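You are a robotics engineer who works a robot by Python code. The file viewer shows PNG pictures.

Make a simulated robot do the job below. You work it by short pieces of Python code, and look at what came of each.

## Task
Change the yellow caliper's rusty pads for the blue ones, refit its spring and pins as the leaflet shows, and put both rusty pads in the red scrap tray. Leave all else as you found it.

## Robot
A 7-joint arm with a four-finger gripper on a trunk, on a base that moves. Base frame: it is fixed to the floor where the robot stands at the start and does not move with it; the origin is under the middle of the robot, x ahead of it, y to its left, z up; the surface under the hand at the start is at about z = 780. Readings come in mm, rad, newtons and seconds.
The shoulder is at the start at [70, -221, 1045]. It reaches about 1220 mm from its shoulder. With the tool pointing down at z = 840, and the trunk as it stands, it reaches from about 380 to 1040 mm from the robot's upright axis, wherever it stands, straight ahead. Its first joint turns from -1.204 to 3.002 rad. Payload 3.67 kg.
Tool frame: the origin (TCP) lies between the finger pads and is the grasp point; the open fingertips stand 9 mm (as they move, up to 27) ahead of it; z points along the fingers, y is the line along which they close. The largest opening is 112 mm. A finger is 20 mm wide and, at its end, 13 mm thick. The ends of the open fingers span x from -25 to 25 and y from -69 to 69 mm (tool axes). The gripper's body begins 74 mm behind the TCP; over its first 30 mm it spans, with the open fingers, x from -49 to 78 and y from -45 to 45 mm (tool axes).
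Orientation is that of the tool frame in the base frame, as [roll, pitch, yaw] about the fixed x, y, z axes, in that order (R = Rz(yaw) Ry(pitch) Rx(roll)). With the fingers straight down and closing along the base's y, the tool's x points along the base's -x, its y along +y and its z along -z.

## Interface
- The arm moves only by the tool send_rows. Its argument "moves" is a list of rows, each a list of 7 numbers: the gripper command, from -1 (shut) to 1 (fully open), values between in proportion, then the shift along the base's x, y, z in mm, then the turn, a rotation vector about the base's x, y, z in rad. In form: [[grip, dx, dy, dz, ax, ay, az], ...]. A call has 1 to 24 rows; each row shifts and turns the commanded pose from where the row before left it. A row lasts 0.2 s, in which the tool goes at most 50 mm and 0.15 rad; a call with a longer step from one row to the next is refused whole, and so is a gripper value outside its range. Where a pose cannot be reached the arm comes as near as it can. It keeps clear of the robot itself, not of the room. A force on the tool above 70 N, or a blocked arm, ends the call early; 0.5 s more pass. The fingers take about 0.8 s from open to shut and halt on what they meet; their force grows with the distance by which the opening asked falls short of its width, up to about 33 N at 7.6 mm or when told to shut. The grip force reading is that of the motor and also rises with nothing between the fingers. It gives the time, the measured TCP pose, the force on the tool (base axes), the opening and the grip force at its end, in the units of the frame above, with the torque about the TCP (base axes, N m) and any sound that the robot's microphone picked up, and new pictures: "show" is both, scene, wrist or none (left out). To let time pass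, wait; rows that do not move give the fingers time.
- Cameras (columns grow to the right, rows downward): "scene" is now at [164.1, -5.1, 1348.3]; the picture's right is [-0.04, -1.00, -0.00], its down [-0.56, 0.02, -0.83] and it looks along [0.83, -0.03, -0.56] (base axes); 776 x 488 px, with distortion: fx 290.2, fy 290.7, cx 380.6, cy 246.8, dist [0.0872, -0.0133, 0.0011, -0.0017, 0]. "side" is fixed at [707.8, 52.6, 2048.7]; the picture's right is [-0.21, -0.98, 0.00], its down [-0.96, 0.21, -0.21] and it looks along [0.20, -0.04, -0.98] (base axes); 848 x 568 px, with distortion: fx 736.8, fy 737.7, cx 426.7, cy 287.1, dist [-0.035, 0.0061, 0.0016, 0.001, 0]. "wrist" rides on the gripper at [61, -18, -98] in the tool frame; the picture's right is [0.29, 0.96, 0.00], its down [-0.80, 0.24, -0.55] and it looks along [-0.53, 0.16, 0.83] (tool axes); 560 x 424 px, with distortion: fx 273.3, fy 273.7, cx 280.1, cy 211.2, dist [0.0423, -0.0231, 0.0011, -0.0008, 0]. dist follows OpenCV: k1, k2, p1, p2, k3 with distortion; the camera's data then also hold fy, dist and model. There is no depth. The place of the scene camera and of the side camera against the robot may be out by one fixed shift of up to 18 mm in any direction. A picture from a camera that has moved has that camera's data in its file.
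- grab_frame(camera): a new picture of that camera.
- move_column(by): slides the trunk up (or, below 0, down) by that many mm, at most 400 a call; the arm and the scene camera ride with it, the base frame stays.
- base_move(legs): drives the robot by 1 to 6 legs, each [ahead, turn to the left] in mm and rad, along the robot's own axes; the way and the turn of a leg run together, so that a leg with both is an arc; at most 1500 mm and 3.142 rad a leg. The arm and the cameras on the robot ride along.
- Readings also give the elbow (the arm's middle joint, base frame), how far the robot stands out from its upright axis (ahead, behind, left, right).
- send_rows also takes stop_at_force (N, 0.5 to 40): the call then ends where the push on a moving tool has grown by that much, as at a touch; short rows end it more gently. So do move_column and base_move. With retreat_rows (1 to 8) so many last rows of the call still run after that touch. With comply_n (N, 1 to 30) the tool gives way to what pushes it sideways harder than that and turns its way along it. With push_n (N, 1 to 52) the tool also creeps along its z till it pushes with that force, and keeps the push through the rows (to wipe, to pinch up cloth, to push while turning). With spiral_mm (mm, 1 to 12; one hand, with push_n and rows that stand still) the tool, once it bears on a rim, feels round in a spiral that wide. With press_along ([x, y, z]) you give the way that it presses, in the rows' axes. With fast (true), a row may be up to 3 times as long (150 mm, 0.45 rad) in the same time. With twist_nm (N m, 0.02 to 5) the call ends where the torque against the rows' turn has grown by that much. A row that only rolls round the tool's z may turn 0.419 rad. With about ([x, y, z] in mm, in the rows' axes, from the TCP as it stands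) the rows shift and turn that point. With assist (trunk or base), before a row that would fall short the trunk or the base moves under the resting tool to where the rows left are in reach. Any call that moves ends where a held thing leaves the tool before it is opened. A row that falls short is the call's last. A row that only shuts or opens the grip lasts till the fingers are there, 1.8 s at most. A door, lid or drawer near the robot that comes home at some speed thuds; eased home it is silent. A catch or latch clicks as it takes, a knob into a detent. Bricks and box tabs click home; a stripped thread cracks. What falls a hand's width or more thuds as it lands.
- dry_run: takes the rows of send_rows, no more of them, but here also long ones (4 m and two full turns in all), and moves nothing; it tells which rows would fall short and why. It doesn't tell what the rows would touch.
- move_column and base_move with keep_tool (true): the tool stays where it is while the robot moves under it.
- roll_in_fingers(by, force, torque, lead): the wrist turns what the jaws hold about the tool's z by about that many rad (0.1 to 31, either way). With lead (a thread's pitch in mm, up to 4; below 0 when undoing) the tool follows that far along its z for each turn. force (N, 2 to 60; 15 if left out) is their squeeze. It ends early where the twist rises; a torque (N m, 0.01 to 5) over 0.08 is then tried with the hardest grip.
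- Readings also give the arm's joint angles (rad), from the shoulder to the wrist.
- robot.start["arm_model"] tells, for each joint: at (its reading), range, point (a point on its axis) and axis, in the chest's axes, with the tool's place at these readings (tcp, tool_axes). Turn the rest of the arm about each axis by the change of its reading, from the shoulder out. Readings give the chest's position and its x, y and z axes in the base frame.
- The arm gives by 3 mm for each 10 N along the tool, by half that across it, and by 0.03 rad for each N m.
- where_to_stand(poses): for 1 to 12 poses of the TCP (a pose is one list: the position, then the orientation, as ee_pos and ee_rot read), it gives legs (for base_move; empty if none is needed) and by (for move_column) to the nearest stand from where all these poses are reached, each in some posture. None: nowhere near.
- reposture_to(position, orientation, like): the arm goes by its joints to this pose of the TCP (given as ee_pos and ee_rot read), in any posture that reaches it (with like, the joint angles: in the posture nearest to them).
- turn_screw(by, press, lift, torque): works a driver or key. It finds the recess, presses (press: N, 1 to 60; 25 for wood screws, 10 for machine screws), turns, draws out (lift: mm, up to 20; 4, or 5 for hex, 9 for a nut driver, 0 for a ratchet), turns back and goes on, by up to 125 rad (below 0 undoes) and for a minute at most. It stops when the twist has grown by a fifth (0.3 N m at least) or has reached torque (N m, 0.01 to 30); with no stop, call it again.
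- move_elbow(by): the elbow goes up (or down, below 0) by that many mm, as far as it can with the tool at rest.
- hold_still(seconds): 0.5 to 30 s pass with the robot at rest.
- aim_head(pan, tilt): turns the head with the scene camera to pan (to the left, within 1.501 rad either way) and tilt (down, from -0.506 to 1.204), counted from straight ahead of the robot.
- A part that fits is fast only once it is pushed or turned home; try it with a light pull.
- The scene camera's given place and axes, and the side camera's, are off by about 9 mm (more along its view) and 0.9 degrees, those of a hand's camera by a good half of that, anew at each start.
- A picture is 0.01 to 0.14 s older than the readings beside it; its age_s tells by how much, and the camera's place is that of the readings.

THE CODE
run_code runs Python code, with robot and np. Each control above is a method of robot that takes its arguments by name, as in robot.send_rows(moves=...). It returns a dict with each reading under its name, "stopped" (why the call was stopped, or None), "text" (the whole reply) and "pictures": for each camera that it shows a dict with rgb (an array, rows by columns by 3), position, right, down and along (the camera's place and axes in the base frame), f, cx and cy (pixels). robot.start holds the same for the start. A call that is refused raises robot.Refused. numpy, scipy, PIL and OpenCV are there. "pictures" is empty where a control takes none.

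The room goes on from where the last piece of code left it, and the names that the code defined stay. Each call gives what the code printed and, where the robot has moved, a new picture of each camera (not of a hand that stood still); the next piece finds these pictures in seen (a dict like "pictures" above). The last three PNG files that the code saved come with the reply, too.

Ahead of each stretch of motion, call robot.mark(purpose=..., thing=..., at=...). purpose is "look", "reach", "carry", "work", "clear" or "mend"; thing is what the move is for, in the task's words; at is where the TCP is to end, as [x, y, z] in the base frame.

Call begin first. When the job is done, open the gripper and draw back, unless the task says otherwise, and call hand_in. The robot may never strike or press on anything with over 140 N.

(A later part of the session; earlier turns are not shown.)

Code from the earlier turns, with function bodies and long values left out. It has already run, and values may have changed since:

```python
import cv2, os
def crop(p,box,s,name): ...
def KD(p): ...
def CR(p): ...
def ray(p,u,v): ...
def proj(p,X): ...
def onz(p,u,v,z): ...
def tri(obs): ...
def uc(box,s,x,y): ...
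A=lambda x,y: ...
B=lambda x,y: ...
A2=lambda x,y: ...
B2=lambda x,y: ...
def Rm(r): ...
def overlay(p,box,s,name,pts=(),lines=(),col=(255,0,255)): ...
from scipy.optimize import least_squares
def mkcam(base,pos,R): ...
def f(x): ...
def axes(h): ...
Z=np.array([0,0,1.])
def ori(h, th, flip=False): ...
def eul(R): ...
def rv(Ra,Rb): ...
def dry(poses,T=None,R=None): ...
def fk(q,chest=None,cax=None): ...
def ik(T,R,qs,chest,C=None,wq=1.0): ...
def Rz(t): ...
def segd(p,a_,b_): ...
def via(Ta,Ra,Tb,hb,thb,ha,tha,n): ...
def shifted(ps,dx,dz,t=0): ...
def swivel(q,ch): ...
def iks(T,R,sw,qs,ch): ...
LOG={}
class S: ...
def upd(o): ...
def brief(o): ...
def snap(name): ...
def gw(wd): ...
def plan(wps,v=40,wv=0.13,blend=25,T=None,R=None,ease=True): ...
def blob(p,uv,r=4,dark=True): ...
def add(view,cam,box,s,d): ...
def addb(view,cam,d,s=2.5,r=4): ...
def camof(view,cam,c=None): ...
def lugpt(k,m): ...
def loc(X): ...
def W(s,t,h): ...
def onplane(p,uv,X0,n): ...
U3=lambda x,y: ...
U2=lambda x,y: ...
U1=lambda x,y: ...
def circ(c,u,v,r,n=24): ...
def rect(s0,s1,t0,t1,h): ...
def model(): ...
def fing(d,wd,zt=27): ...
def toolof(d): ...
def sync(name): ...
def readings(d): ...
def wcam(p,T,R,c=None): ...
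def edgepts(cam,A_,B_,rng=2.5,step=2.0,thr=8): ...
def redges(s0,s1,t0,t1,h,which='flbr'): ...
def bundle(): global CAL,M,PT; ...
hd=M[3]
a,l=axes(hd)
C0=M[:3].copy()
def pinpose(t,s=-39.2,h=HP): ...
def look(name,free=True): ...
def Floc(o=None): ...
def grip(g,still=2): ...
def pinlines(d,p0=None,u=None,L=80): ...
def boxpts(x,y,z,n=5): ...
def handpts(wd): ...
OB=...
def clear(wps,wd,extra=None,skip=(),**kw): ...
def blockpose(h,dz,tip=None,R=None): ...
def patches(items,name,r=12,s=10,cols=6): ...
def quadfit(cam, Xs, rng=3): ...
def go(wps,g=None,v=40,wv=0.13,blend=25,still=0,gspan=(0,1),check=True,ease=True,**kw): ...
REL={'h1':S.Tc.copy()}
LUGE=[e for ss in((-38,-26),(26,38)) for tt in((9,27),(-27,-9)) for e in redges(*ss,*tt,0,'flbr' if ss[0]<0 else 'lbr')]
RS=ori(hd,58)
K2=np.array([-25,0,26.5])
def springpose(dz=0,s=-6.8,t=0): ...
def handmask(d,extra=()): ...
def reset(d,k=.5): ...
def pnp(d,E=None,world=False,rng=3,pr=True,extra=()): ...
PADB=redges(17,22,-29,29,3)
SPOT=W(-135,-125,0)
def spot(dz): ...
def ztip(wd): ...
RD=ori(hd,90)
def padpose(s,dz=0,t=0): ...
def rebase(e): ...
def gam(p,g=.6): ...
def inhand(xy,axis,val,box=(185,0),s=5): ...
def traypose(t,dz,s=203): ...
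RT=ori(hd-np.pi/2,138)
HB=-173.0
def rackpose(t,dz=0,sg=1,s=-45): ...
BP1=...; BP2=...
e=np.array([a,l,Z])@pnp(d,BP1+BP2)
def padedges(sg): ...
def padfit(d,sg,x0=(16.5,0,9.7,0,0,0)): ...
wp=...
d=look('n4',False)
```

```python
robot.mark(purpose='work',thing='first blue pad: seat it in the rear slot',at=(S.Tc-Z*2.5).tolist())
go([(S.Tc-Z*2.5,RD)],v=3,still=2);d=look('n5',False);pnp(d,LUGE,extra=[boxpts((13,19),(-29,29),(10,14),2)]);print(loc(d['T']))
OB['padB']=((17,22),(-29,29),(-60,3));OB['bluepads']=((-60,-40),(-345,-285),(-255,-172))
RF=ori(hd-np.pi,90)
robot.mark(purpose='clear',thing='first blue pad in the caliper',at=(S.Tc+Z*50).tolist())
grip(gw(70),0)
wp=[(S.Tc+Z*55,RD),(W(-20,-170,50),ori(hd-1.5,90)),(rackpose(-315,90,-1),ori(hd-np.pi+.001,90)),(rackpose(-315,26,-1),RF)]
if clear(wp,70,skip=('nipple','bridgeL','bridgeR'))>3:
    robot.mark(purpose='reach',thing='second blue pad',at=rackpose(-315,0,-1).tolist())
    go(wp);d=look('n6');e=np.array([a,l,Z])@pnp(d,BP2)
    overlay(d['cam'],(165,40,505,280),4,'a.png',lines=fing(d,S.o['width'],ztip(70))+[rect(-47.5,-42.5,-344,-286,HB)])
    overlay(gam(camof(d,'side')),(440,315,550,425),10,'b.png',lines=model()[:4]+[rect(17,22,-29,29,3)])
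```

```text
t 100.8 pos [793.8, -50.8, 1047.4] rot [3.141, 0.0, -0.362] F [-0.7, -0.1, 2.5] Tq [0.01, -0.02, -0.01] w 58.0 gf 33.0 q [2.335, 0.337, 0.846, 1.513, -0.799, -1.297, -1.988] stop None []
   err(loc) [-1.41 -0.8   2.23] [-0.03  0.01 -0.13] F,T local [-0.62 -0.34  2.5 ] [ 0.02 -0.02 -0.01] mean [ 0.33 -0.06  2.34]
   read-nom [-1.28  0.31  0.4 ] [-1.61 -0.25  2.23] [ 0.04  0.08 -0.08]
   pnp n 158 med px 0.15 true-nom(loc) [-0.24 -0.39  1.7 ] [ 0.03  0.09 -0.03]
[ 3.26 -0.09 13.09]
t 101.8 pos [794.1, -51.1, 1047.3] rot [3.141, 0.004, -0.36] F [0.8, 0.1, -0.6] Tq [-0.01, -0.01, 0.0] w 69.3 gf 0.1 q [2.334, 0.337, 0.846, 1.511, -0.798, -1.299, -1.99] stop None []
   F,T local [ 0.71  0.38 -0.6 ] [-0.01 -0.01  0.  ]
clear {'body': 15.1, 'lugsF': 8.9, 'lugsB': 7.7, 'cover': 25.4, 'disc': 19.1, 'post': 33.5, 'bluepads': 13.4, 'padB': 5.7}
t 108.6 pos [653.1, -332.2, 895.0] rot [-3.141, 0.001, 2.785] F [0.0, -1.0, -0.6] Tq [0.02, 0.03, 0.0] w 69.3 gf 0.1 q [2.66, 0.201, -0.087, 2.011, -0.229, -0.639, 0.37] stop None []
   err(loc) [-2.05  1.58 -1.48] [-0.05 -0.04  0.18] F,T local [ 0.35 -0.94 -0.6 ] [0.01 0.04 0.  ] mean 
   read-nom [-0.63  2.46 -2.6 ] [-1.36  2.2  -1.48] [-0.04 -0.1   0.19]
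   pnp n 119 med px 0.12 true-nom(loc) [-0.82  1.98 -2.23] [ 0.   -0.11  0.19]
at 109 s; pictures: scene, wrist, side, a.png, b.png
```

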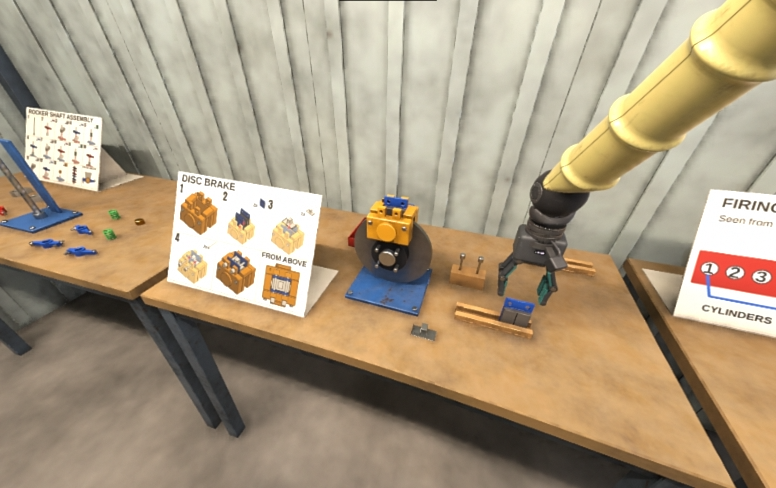

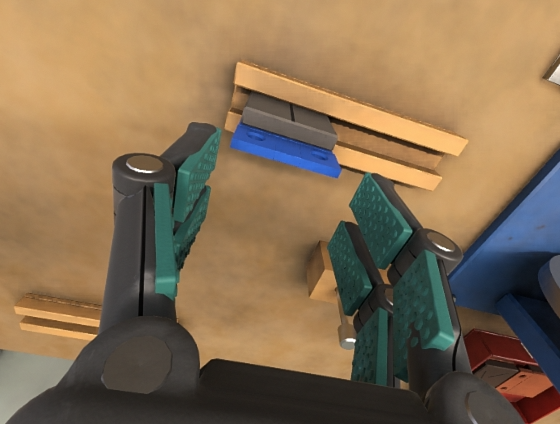

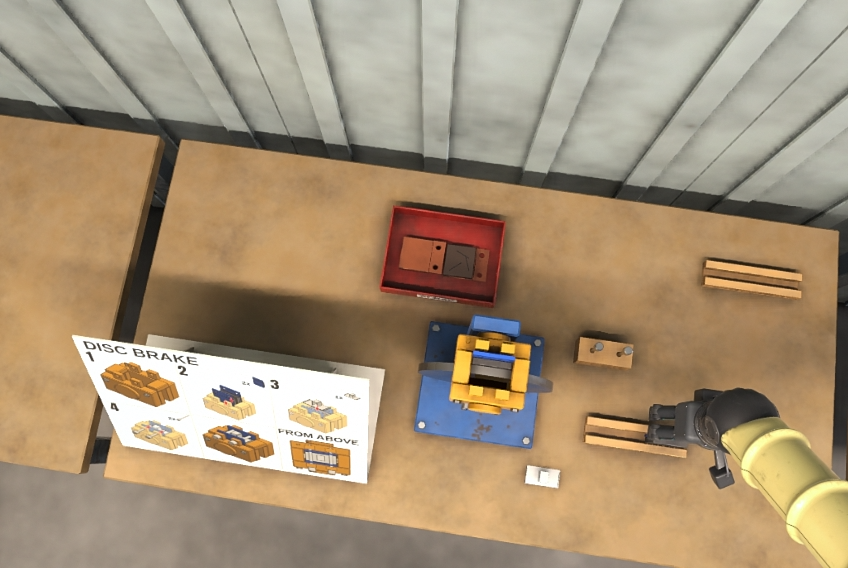

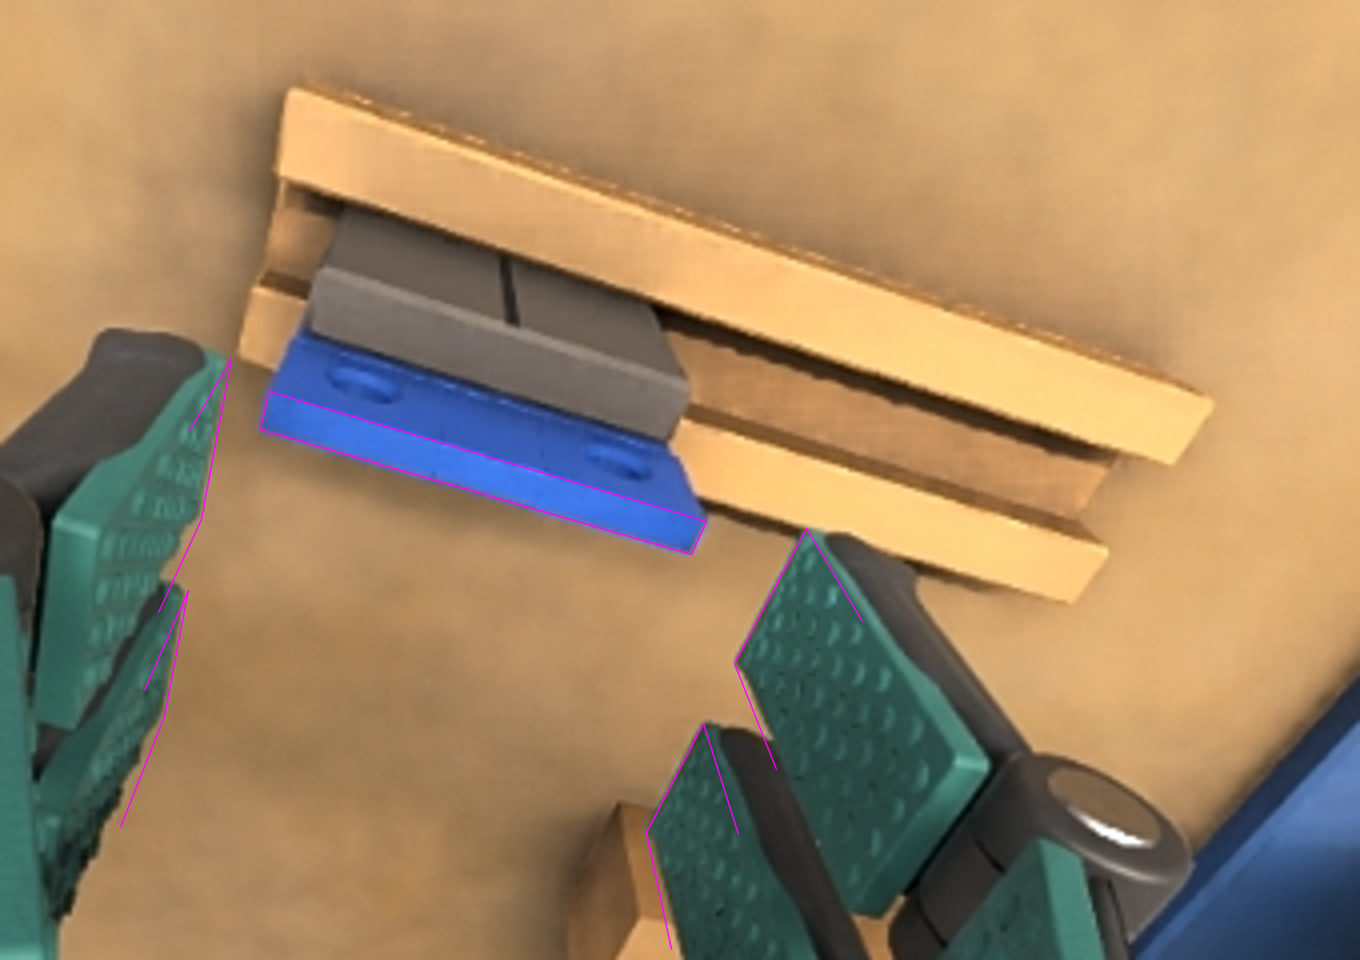

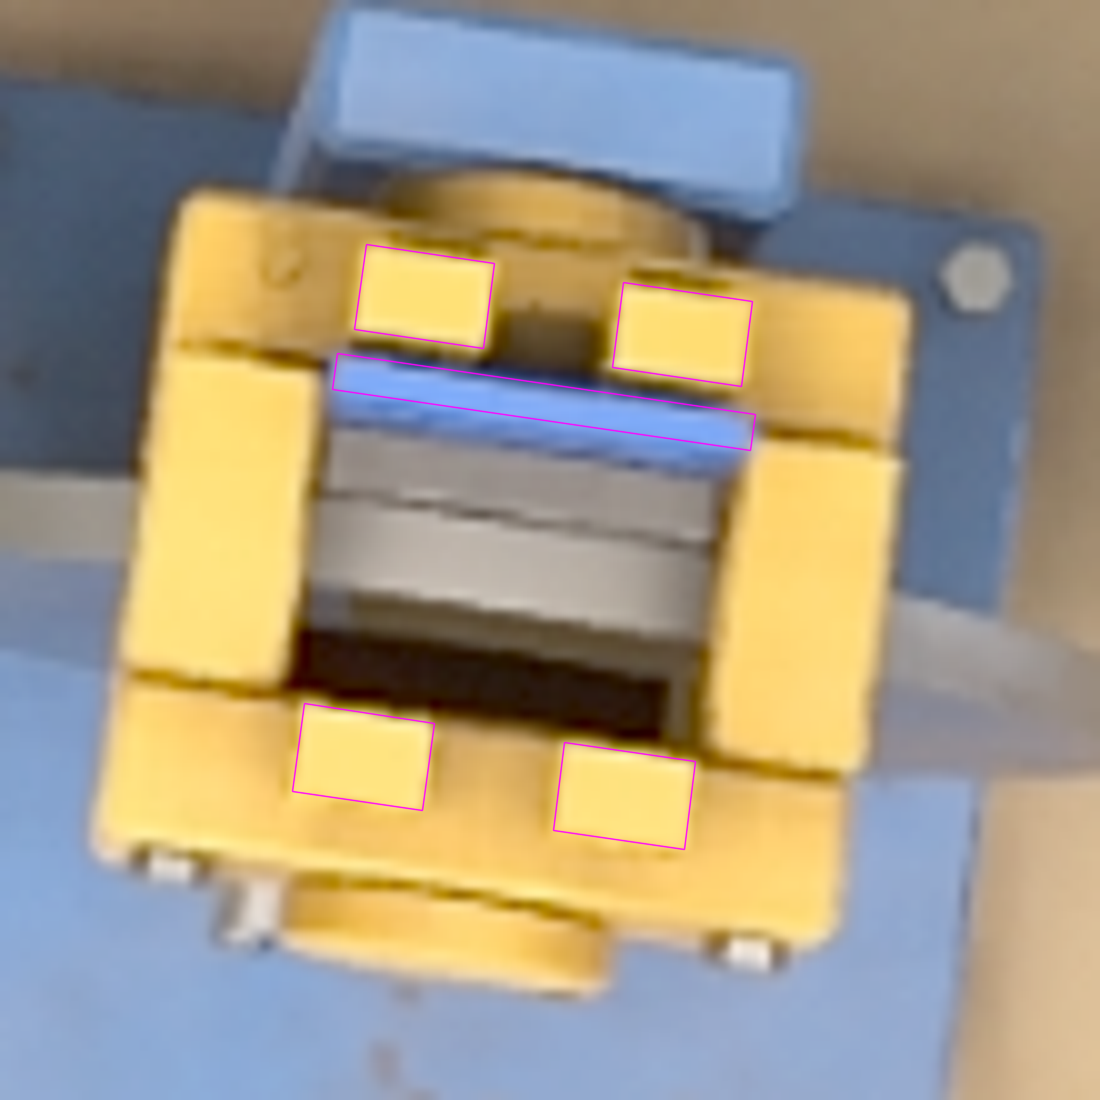

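```python
o=go([(rackpose(-315-e[1]*.8,0-e[2]*.7,-1,s=-46.8-e[0]*.6),RF)],v=8)
grip(-1,0);d=look('n7',False);padfit(d,1,(14.5,0,9.7,0,0,0))
if 55<S.o['width']<60:
    PADP=np.vstack([boxpts((12,17),(-29,29),(10,85),3),boxpts((17,27),(-27,27),(33,85),3)])
    robot.mark(purpose='carry',thing='second blue pad into the front slot of the caliper',at=padpose(-19).tolist())
    go([(S.Tc+Z*30,RF)],v=12)
    wp=[(S.Tc+Z*50,ori(hd-np.pi+.2,90)),(W(-40,-220,70),ori(hd-1.5,90)),(W(-36,-90,110),ori(hd-.4,90)),(padpose(-19,103),RD),(padpose(-19,82),RD)]
    OB.pop('bluepads')
    if clear(wp,58,PADP,skip=('rack',))>6:
        go(wp);d=look('n8');x,Ls,cam=padfit(d,1,(14.5,0,9.7,0,0,0));pnp(d,LUGE+PADB,extra=[boxpts((12,27),(-29,29),(10,85),2)])
        overlay(gam(d['cam']),(185,0,425,240),5,'a.png',lines=model()[:4]+[d['T']+X@d['R'].T for X in Ls])
```

```text
t 110.0 pos [653.9, -336.2, 872.1] rot [-3.141, 0.002, 2.785] F [-0.3, 0.2, -0.1] Tq [0.0, 0.02, 0.01] w 69.3 gf 0.1 q [2.627, 0.209, -0.087, 2.018, -0.248, -0.597, 0.38] stop None []
   err(loc) [ 1.42 -0.3   0.06] [-0.07 -0.1   0.18] F,T local [-0.35  0.08 -0.1 ] [-0.01  0.02  0.01] mean 
t 111.3 pos [652.9, -335.2, 871.8] rot [3.14, 0.0, 2.777] F [0.1, 0.5, 0.2] Tq [0.0, 0.1, -0.02] w 58.0 gf 32.8 q [2.625, 0.211, -0.089, 2.018, -0.244, -0.599, 0.384] stop None []
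   F,T local [-0.08  0.5   0.2 ] [-0.04  0.09 -0.02]
   read-nom [ 0.21 -0.94 -1.44] [ 0.22  0.22 -0.24] [ 0.06 -0.06 -0.18]
   padfit [17.84 -1.16  7.28 -0.3  -1.4  -0.13] bottom [16.   -0.76 82.25] med 0.24
t 112.4 pos [653.2, -335.4, 902.8] rot [3.138, 0.004, 2.782] F [0.4, -0.3, -2.4] Tq [-0.03, -0.05, -0.03] w 58.0 gf 32.7 q [2.674, 0.209, -0.091, 2.012, -0.237, -0.648, 0.375] stop None []
   err(loc) [0.48 0.2  0.76] [ 0.11 -0.29  0.01] F,T local [ 0.48 -0.14 -2.4 ] [-0.01 -0.06 -0.03] mean 
clear {'body': 30.7, 'bridgeL': 23.7, 'bridgeR': 23.7, 'lugsF': 10.5, 'lugsB': 34.4, 'cover': 38.7, 'disc': 34.7, 'padB': 24.9}
t 118.5 pos [763.5, -38.7, 1128.2] rot [3.141, 0.004, -0.368] F [0.3, 0.4, -2.3] Tq [0.01, 0.03, -0.02] w 58.0 gf 32.5 q [2.435, 0.33, 0.873, 1.511, -0.726, -1.386, -1.977] stop None []
   err(loc) [ 3.46  0.16 -0.28] [ 0.05  0.23 -0.47] F,T local [ 0.14  0.48 -2.3 ] [-0.    0.03 -0.02] mean 
   read-nom [ 1.42 -0.13 -1.1 ] [ 3.3  -1.07 -0.28] [ 0.1   0.28 -0.35]
   padfit [15.01 -0.86  9.12  0.13  1.51  0.01] bottom [17.   -1.02 84.09] med 0.15
   pnp n 177 med px 0.26 true-nom(loc) [ 3.07 -0.27 -2.05] [-0.01  0.3  -0.35]
at 118 s; pictures: scene, wrist, side, a.png
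```

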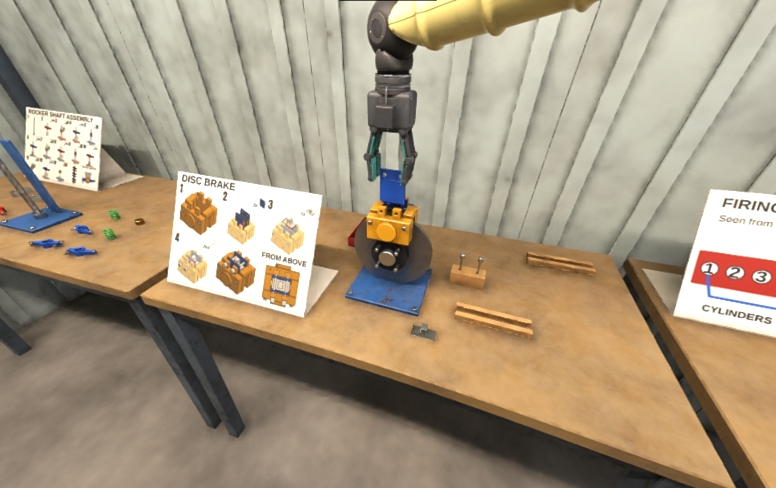

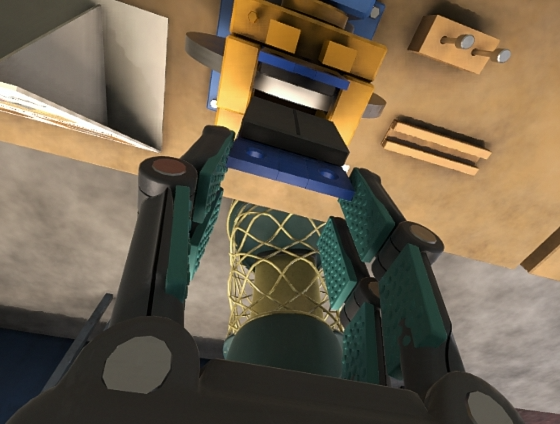

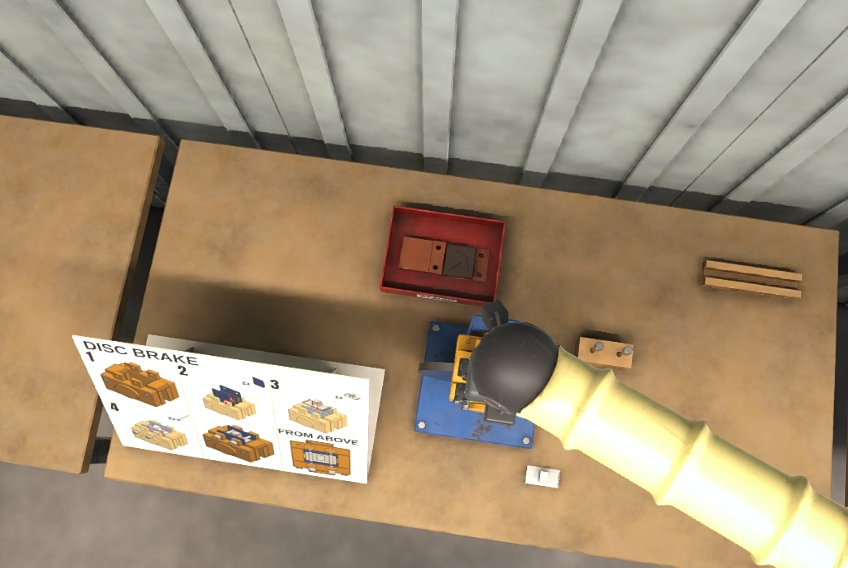

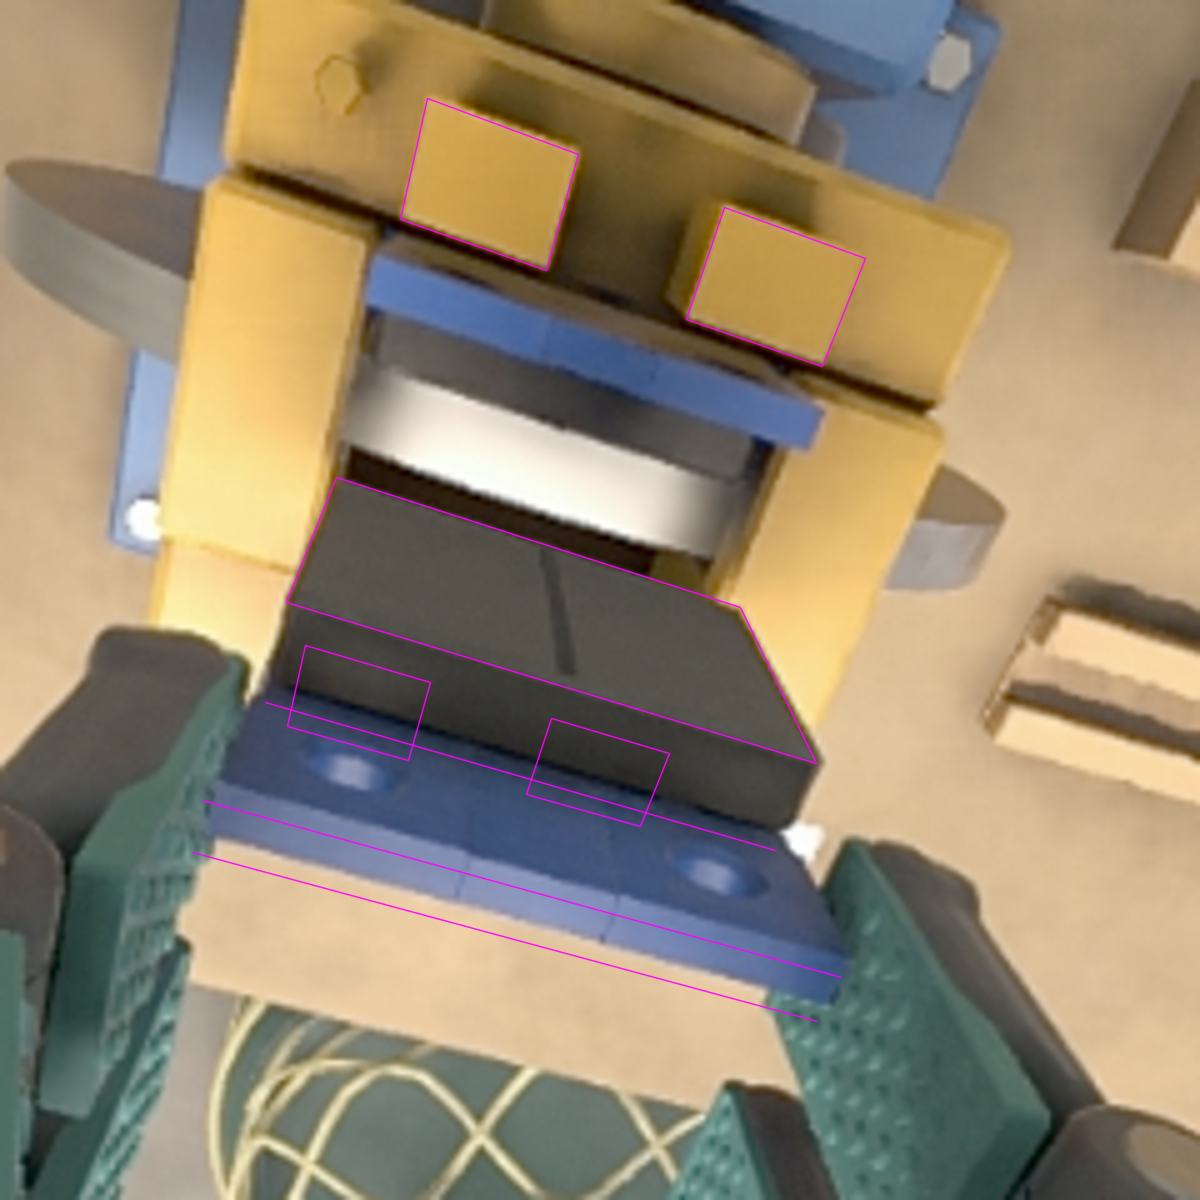

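```python
x,Ls,cam=padfit(d,1,(17,0,9.7,0,0,0));pnp(d,LUGE,extra=[boxpts((12,30),(-29,29),(10,85),2)])
tf=lambda x,X:np.array(X)@cv2.Rodrigues(np.radians(x[3:]))[0].T+x[:3]
print('blue top/bottom',[loc(d['T']+d['R']@tf(x,p)) for p in((0,0,0),(0,0,75))])
d0=LOG['p3'];x0_,_,_=padfit(LOG['p4'],1,(14,0,9.7,0,0,0));print('old top/bottom',[loc(d0['T']+d0['R']@tf(x0_,p)) for p in((0,0,0),(0,0,75))])
overlay(gam(d['cam']),(185,0,425,240),4,'a.png',lines=model()[:4]+[d['T']+X@d['R'].T for X in Ls]+[rect(17,22,-29,29,3)])
```

```text
padfit [16.73 -0.72  9.55  0.36  0.12  0.21] bottom [16.88 -1.2  84.55] med 0.13
   pnp n 76 med px 0.09 true-nom(loc) [ 2.69 -0.17 -1.07] [-0.01  0.29 -0.35]
blue top/bottom [array([-14.63,   0.45,  83.99]), array([-14.86,   0.92,   8.99])]
   padfit [14.23 -0.7   9.17  0.35 -0.    0.18] bottom [14.22 -1.15 84.17] med 0.21
old top/bottom [array([-19.17,   0.  ,   3.85]), array([-19.11,   0.56, -71.15])]
at 118 s; pictures: a.png
```

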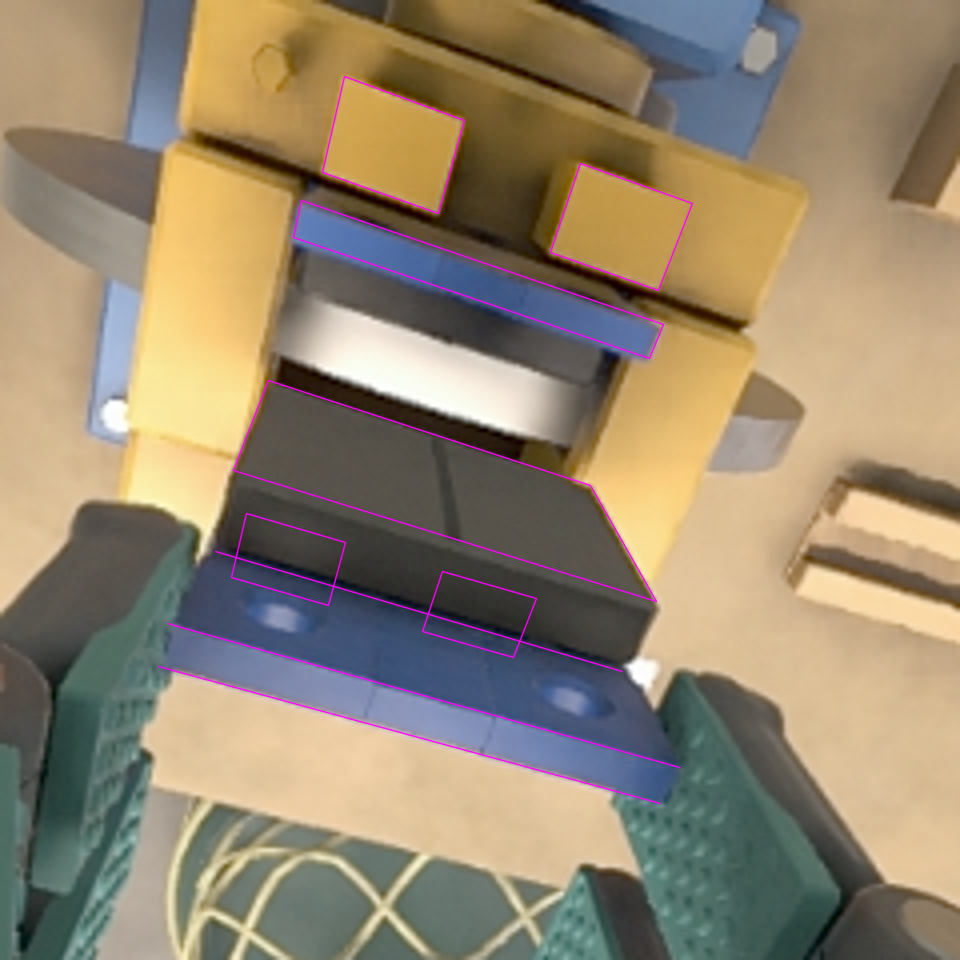

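```python
RD2=ori(hd+np.radians(.35),90);xb=x
o=go([(S.Tc-a*3.6-l*.3-Z*10,RD2),(S.Tc-a*3.6-l*.3-Z*21,RD2)],v=6,blend=4)
d=look('n9');pnp(d,LUGE,extra=[boxpts((12,30),(-29,29),(10,85),2)])
bt=loc(d['T']+d['R']@tf(xb,(0,0,75)));print(bt)
cv=a*(-19.2-bt[0])*.8+l*(.55-bt[1])*.8
if np.linalg.norm(cv)<2.5:
    o=go([(S.Tc+cv-Z*5,RD2),(S.Tc+cv-Z*(bt[2]+74),RD2)],v=5,blend=2,stop_at_force=4)
    d=look('n10',False);pnp(d,LUGE,extra=[boxpts((12,19),(-29,29),(10,14),2)]);print(loc(d['T']+d['R']@tf(xb,(0,0,0))))
overlay(gam(d['cam']),(185,0,425,240),5,'a.png',lines=model()[:4]+[rect(17,22,-29,29,3),rect(-22,-17,-29,29,3)])
```

```text
t 119.9 pos [756.9, -37.5, 1106.6] rot [-3.138, -0.003, -0.356] F [0.2, -0.3, -2.5] Tq [0.02, 0.04, 0.01] w 58.0 gf 32.3 q [2.423, 0.342, 0.876, 1.553, -0.754, -1.351, -1.958] stop None []
   err(loc) [ 0.47 -0.74 -0.88] [ 0.13 -0.23 -0.14] F,T local [ 0.29 -0.21 -2.5 ] [0.   0.04 0.01] mean 
   read-nom [-0.01 -0.47 -1.49] [ 0.17 -0.86 -0.88] [ 0.08 -0.17 -0.11]
   pnp n 86 med px 0.08 true-nom(loc) [ 1.07 -0.39 -1.01] [ 0.14 -0.13 -0.12]
[-19.46   0.78 -11.82]
t 123.2 pos [758.0, -37.9, 1051.3] rot [-3.138, -0.003, -0.356] F [0.2, 0.3, -2.7] Tq [0.03, 0.06, -0.01] w 58.0 gf 32.6 q [2.386, 0.342, 0.843, 1.611, -0.785, -1.262, -1.936] stop stopped in row 14: the force on the tool changed by as much as was asked; the commanded pose now lies on the row's line, as far along as the tool got []
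   err(loc) [ 1.43 -0.55  6.  ] [ 0.13 -0.23 -0.14] F,T local [ 0.08  0.35 -2.7 ] [ 0.01  0.07 -0.01] mean 
   read-nom [ 0.65 -0.69 -0.02] [ 1.14 -1.02  0.02] [ 0.1  -0.14 -0.1 ]
   pnp n 162 med px 0.1 true-nom(loc) [ 1.13 -0.39 -1.08] [ 0.15 -0.08 -0.11]
[-19.52  -0.05   6.89]
at 123 s; pictures: scene, wrist, side, a.png
```

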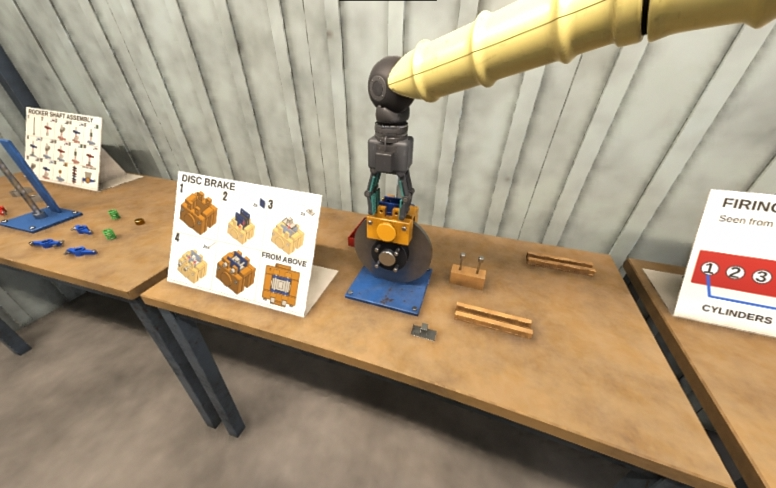

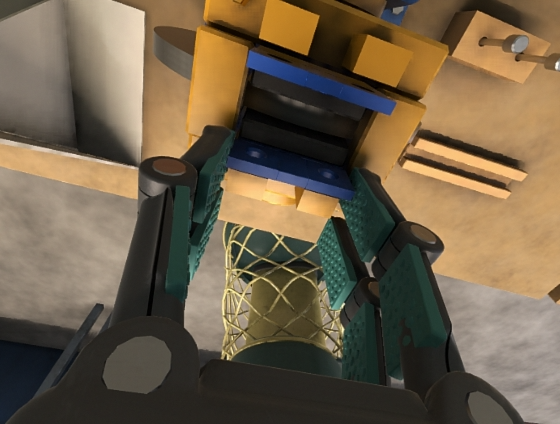

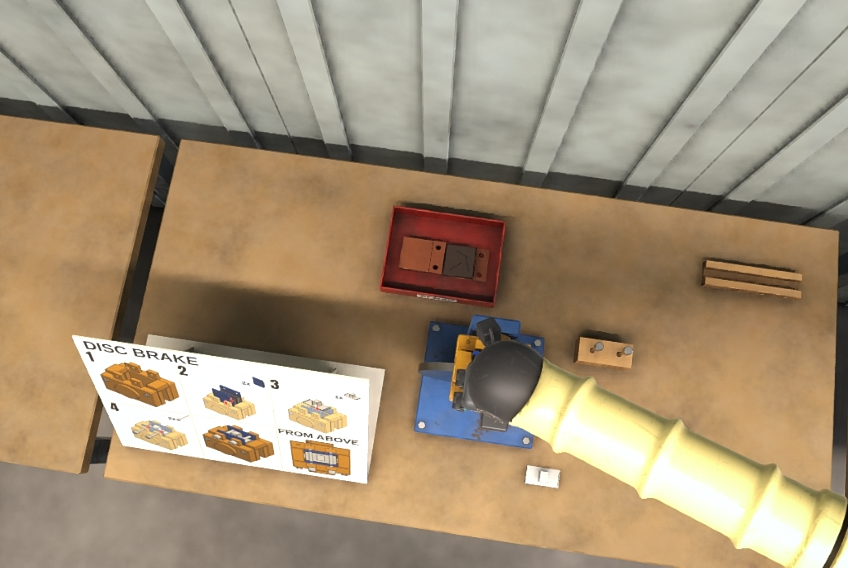

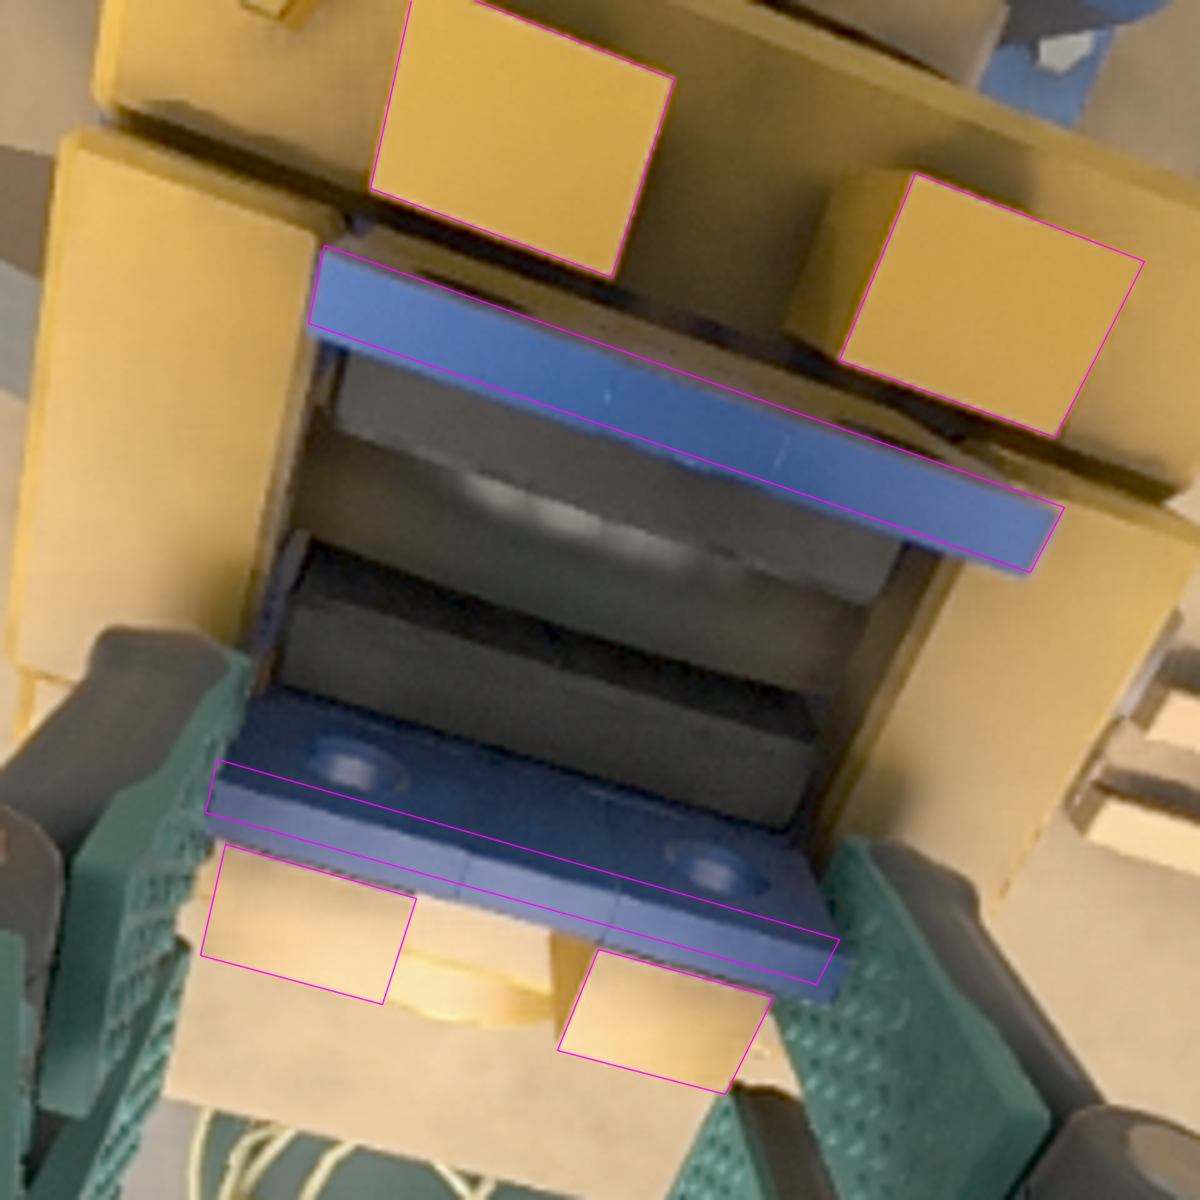

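```python
robot.mark(purpose='work',thing='second blue pad: seat it in the front slot',at=(S.Tc-Z*5.5).tolist())
go([(S.Tc-Z*5.5+a*.3,RD2)],v=2,still=2);d=look('n11',False);pnp(d,LUGE,extra=[boxpts((12,19),(-29,29),(10,14),2)]);print(loc(d['T']+d['R']@tf(xb,(0,0,0))))
overlay(gam(d['cam']),(185,0,425,240),5,'a.png',lines=model()[:4]+[rect(17,22,-29,29,3),rect(-22,-17,-29,29,3)])
```

```text
t 124.4 pos [757.8, -37.4, 1048.0] rot [-3.14, -0.005, -0.356] F [-0.7, 0.7, 2.2] Tq [-0.04, 0.02, 0.01] w 58.0 gf 33.1 q [2.384, 0.34, 0.84, 1.613, -0.789, -1.257, -1.934] stop None []
   err(loc) [ 0.76 -0.15  2.22] [-0.01 -0.3  -0.14] F,T local [-0.9   0.41  2.2 ] [-0.04  0.    0.01] mean [0.07 0.64 1.37]
   read-nom [0.06 0.23 0.61] [ 0.66 -0.41  2.22] [ 0.06 -0.25 -0.19]
   pnp n 171 med px 0.1 true-nom(loc) [ 1.14 -0.25  1.34] [ 0.15 -0.21 -0.15]
[-19.19   0.07   3.85]
at 124 s; pictures: scene, wrist, side, a.png
```

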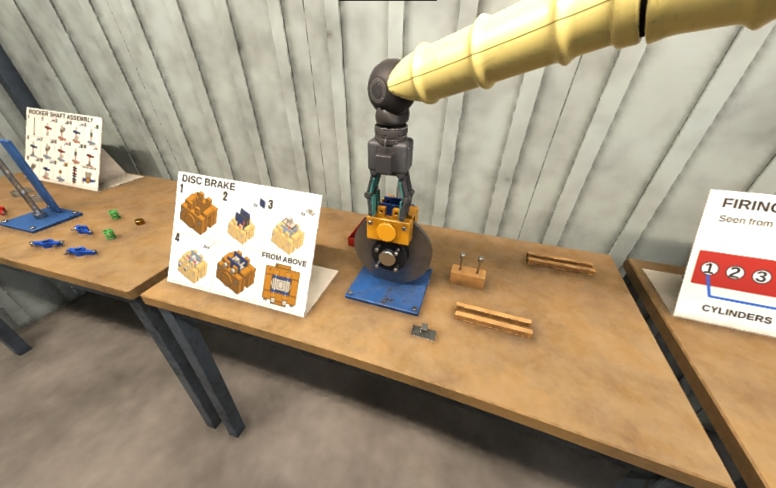

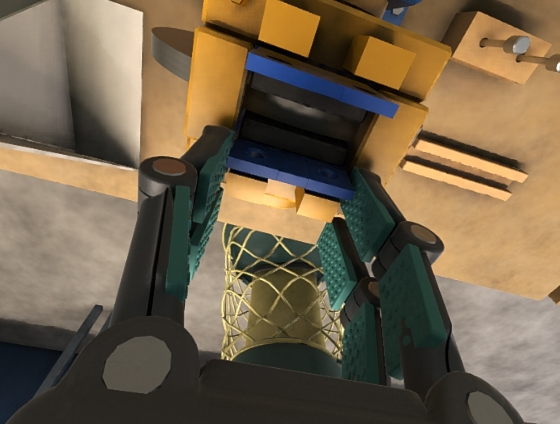

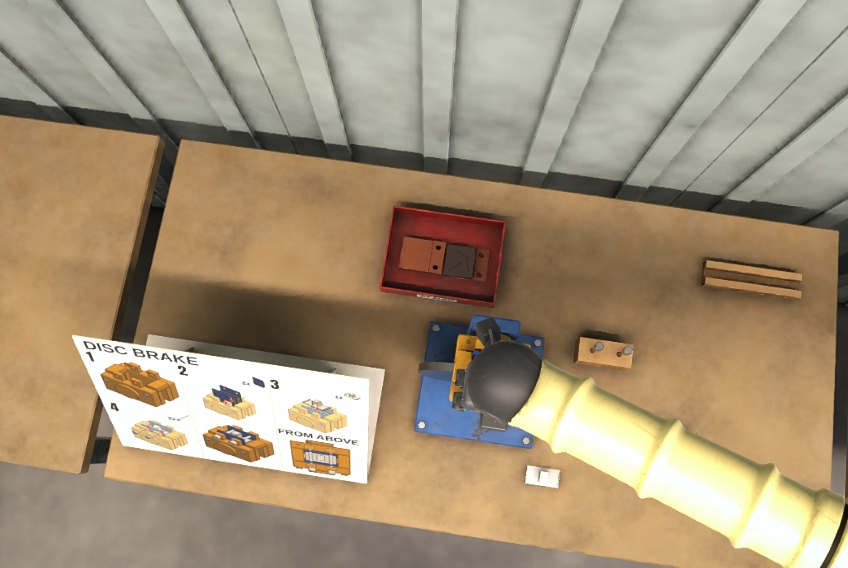

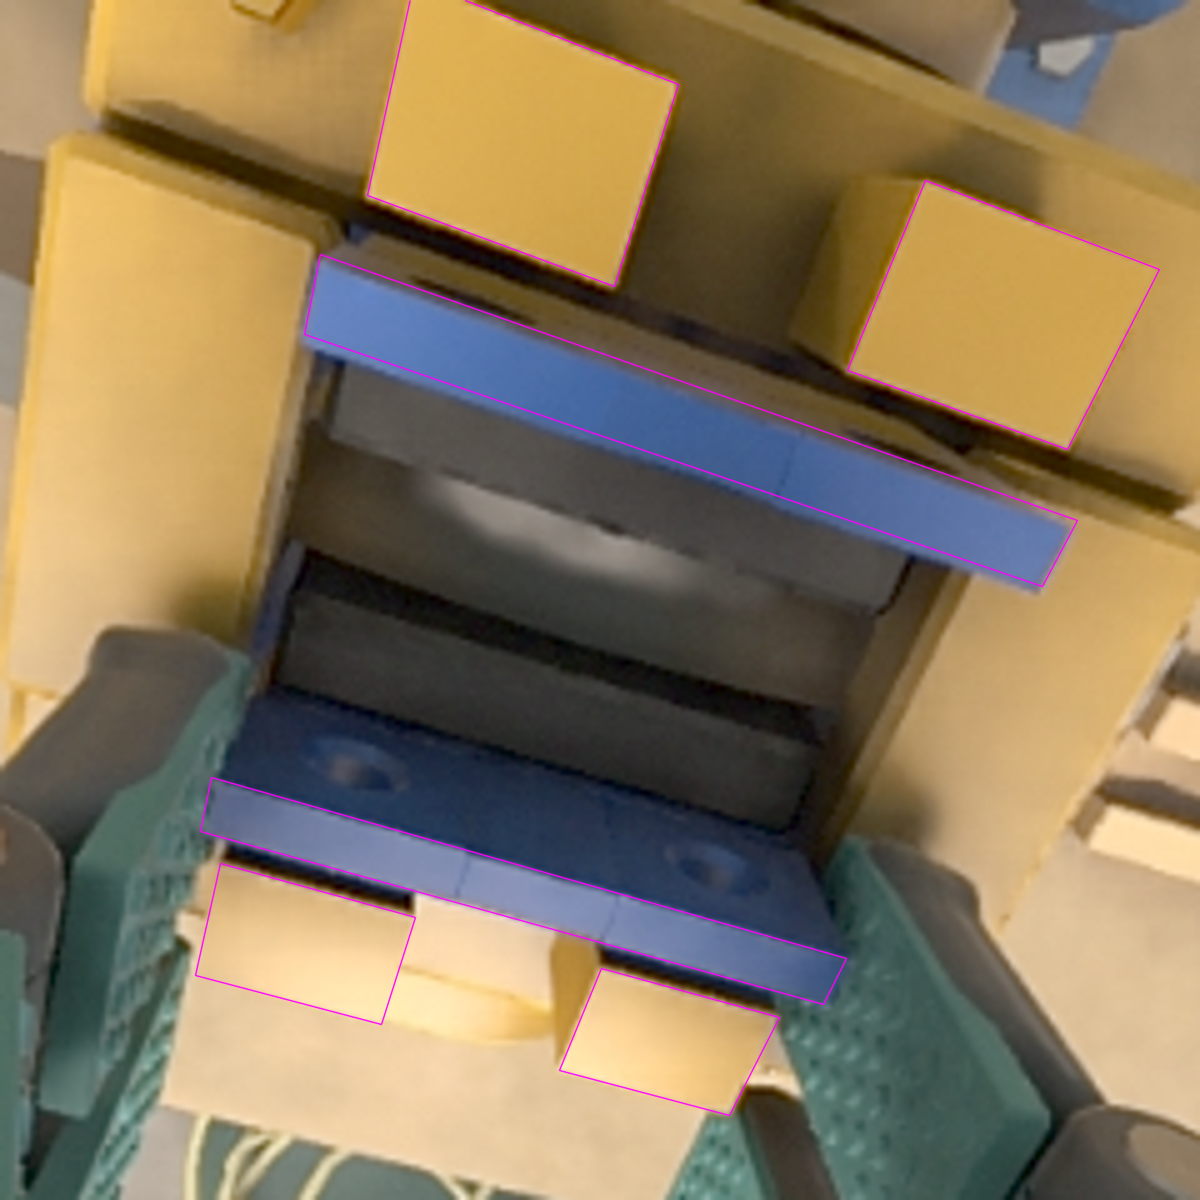

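```python
OB['padF']=((-22,-17),(-29,29),(-60,3))
cs=camof(d,'side');sp=loc(SPOT)
Q=[W(sp[0]+i*15.5-1,sp[1]+j*28+1.5,786-C0[2]) for i,j in((1,1),(1,-1),(-1,-1),(-1,1))]
q=quadfit(cs,Q,2.5);QL=np.array([loc(onz(cs,*u_,786)) for u_ in q]);print(QL,QL.mean(0));SC=QL.mean(0)
def sppose(dz=0,s=0,t=0): return W(SC[0]-6.7+s,SC[1]+t,792.6-C0[2]+dz)-RS@K2
print(loc(REL['spring']),loc(sppose()))
robot.mark(purpose='clear',thing='second blue pad in the caliper',at=(S.Tc+Z*45).tolist())
grip(gw(70),0)
wp=[(S.Tc+Z*48,RD),(W(-125,-70,50),ori(hd,75)),(sppose(90),RS),(sppose(22),RS)]
if clear(wp,70,skip=('nipple','bridgeL','bridgeR'))>3:
    robot.mark(purpose='reach',thing='spring on the bench',at=sppose().tolist())
    go(wp,g=gw(24),gspan=(.35,.85));d=look('r1')
    KN=redges(SC[0]-9,SC[0]+9,SC[1]-7,SC[1]+7,802.5-C0[2])
    overlay(gam(d['cam']),(215,130,335,290),6,'a.png',lines=fing(d,24,26.5)+[rect(SC[0]-9,SC[0]+9,SC[1]-7,SC[1]+7,802.5-C0[2]),rect(SC[0]-15.5,SC[0]+15.5,SC[1]-28,SC[1]+28,786-C0[2])])
    overlay(camof(d,'side'),(440,315,550,425),8,'b.png',lines=model()[:4]+[rect(17,22,-29,29,3),rect(-22,-17,-29,29,3)])
```

```text
[[-121.98  -96.02 -247.78]
 [-122.24 -149.63 -247.78]
 [-151.53 -152.03 -247.78]
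 [-151.33  -95.75 -247.78]] [-136.77 -123.35 -247.78]
[-136.24 -123.8  -205.26] [-136.31 -123.35 -205.46]
t 125.0 pos [758.1, -37.6, 1045.4] rot [3.14, 0.004, -0.356] F [0.0, -0.2, 0.0] Tq [-0.01, 0.02, 0.01] w 69.6 gf 0.0 q [2.381, 0.34, 0.84, 1.607, -0.784, -1.262, -1.939] stop None []
   F,T local [ 0.07 -0.19  0.  ] [-0.02  0.02  0.01]
clear {'body': 15.6, 'lugsF': 7.5, 'lugsB': 38.8, 'cover': 25.8, 'disc': 20.0, 'table': 37.4, 'padB': 29.6, 'padF': 5.6}
t 127.9 pos [621.2, -116.6, 852.9] rot [3.139, -0.554, -0.359] F [0.5, 0.6, -0.4] Tq [-0.01, -0.03, 0.01] w 25.4 gf 0.0 q [2.519, 0.206, 0.494, 2.325, -1.857, -0.754, -0.838] stop None []
   err(loc) [0.01 0.5  2.58] [-0.03  0.29 -0.04] F,T local [ 0.26  0.74 -0.4 ] [ 0.   -0.03  0.01] mean 
   read-nom [-1.4   1.73  0.67] [0.18 0.47 2.58] [0.01 0.33 0.03]
at 128 s; pictures: scene, wrist, side, a.png, b.png
```

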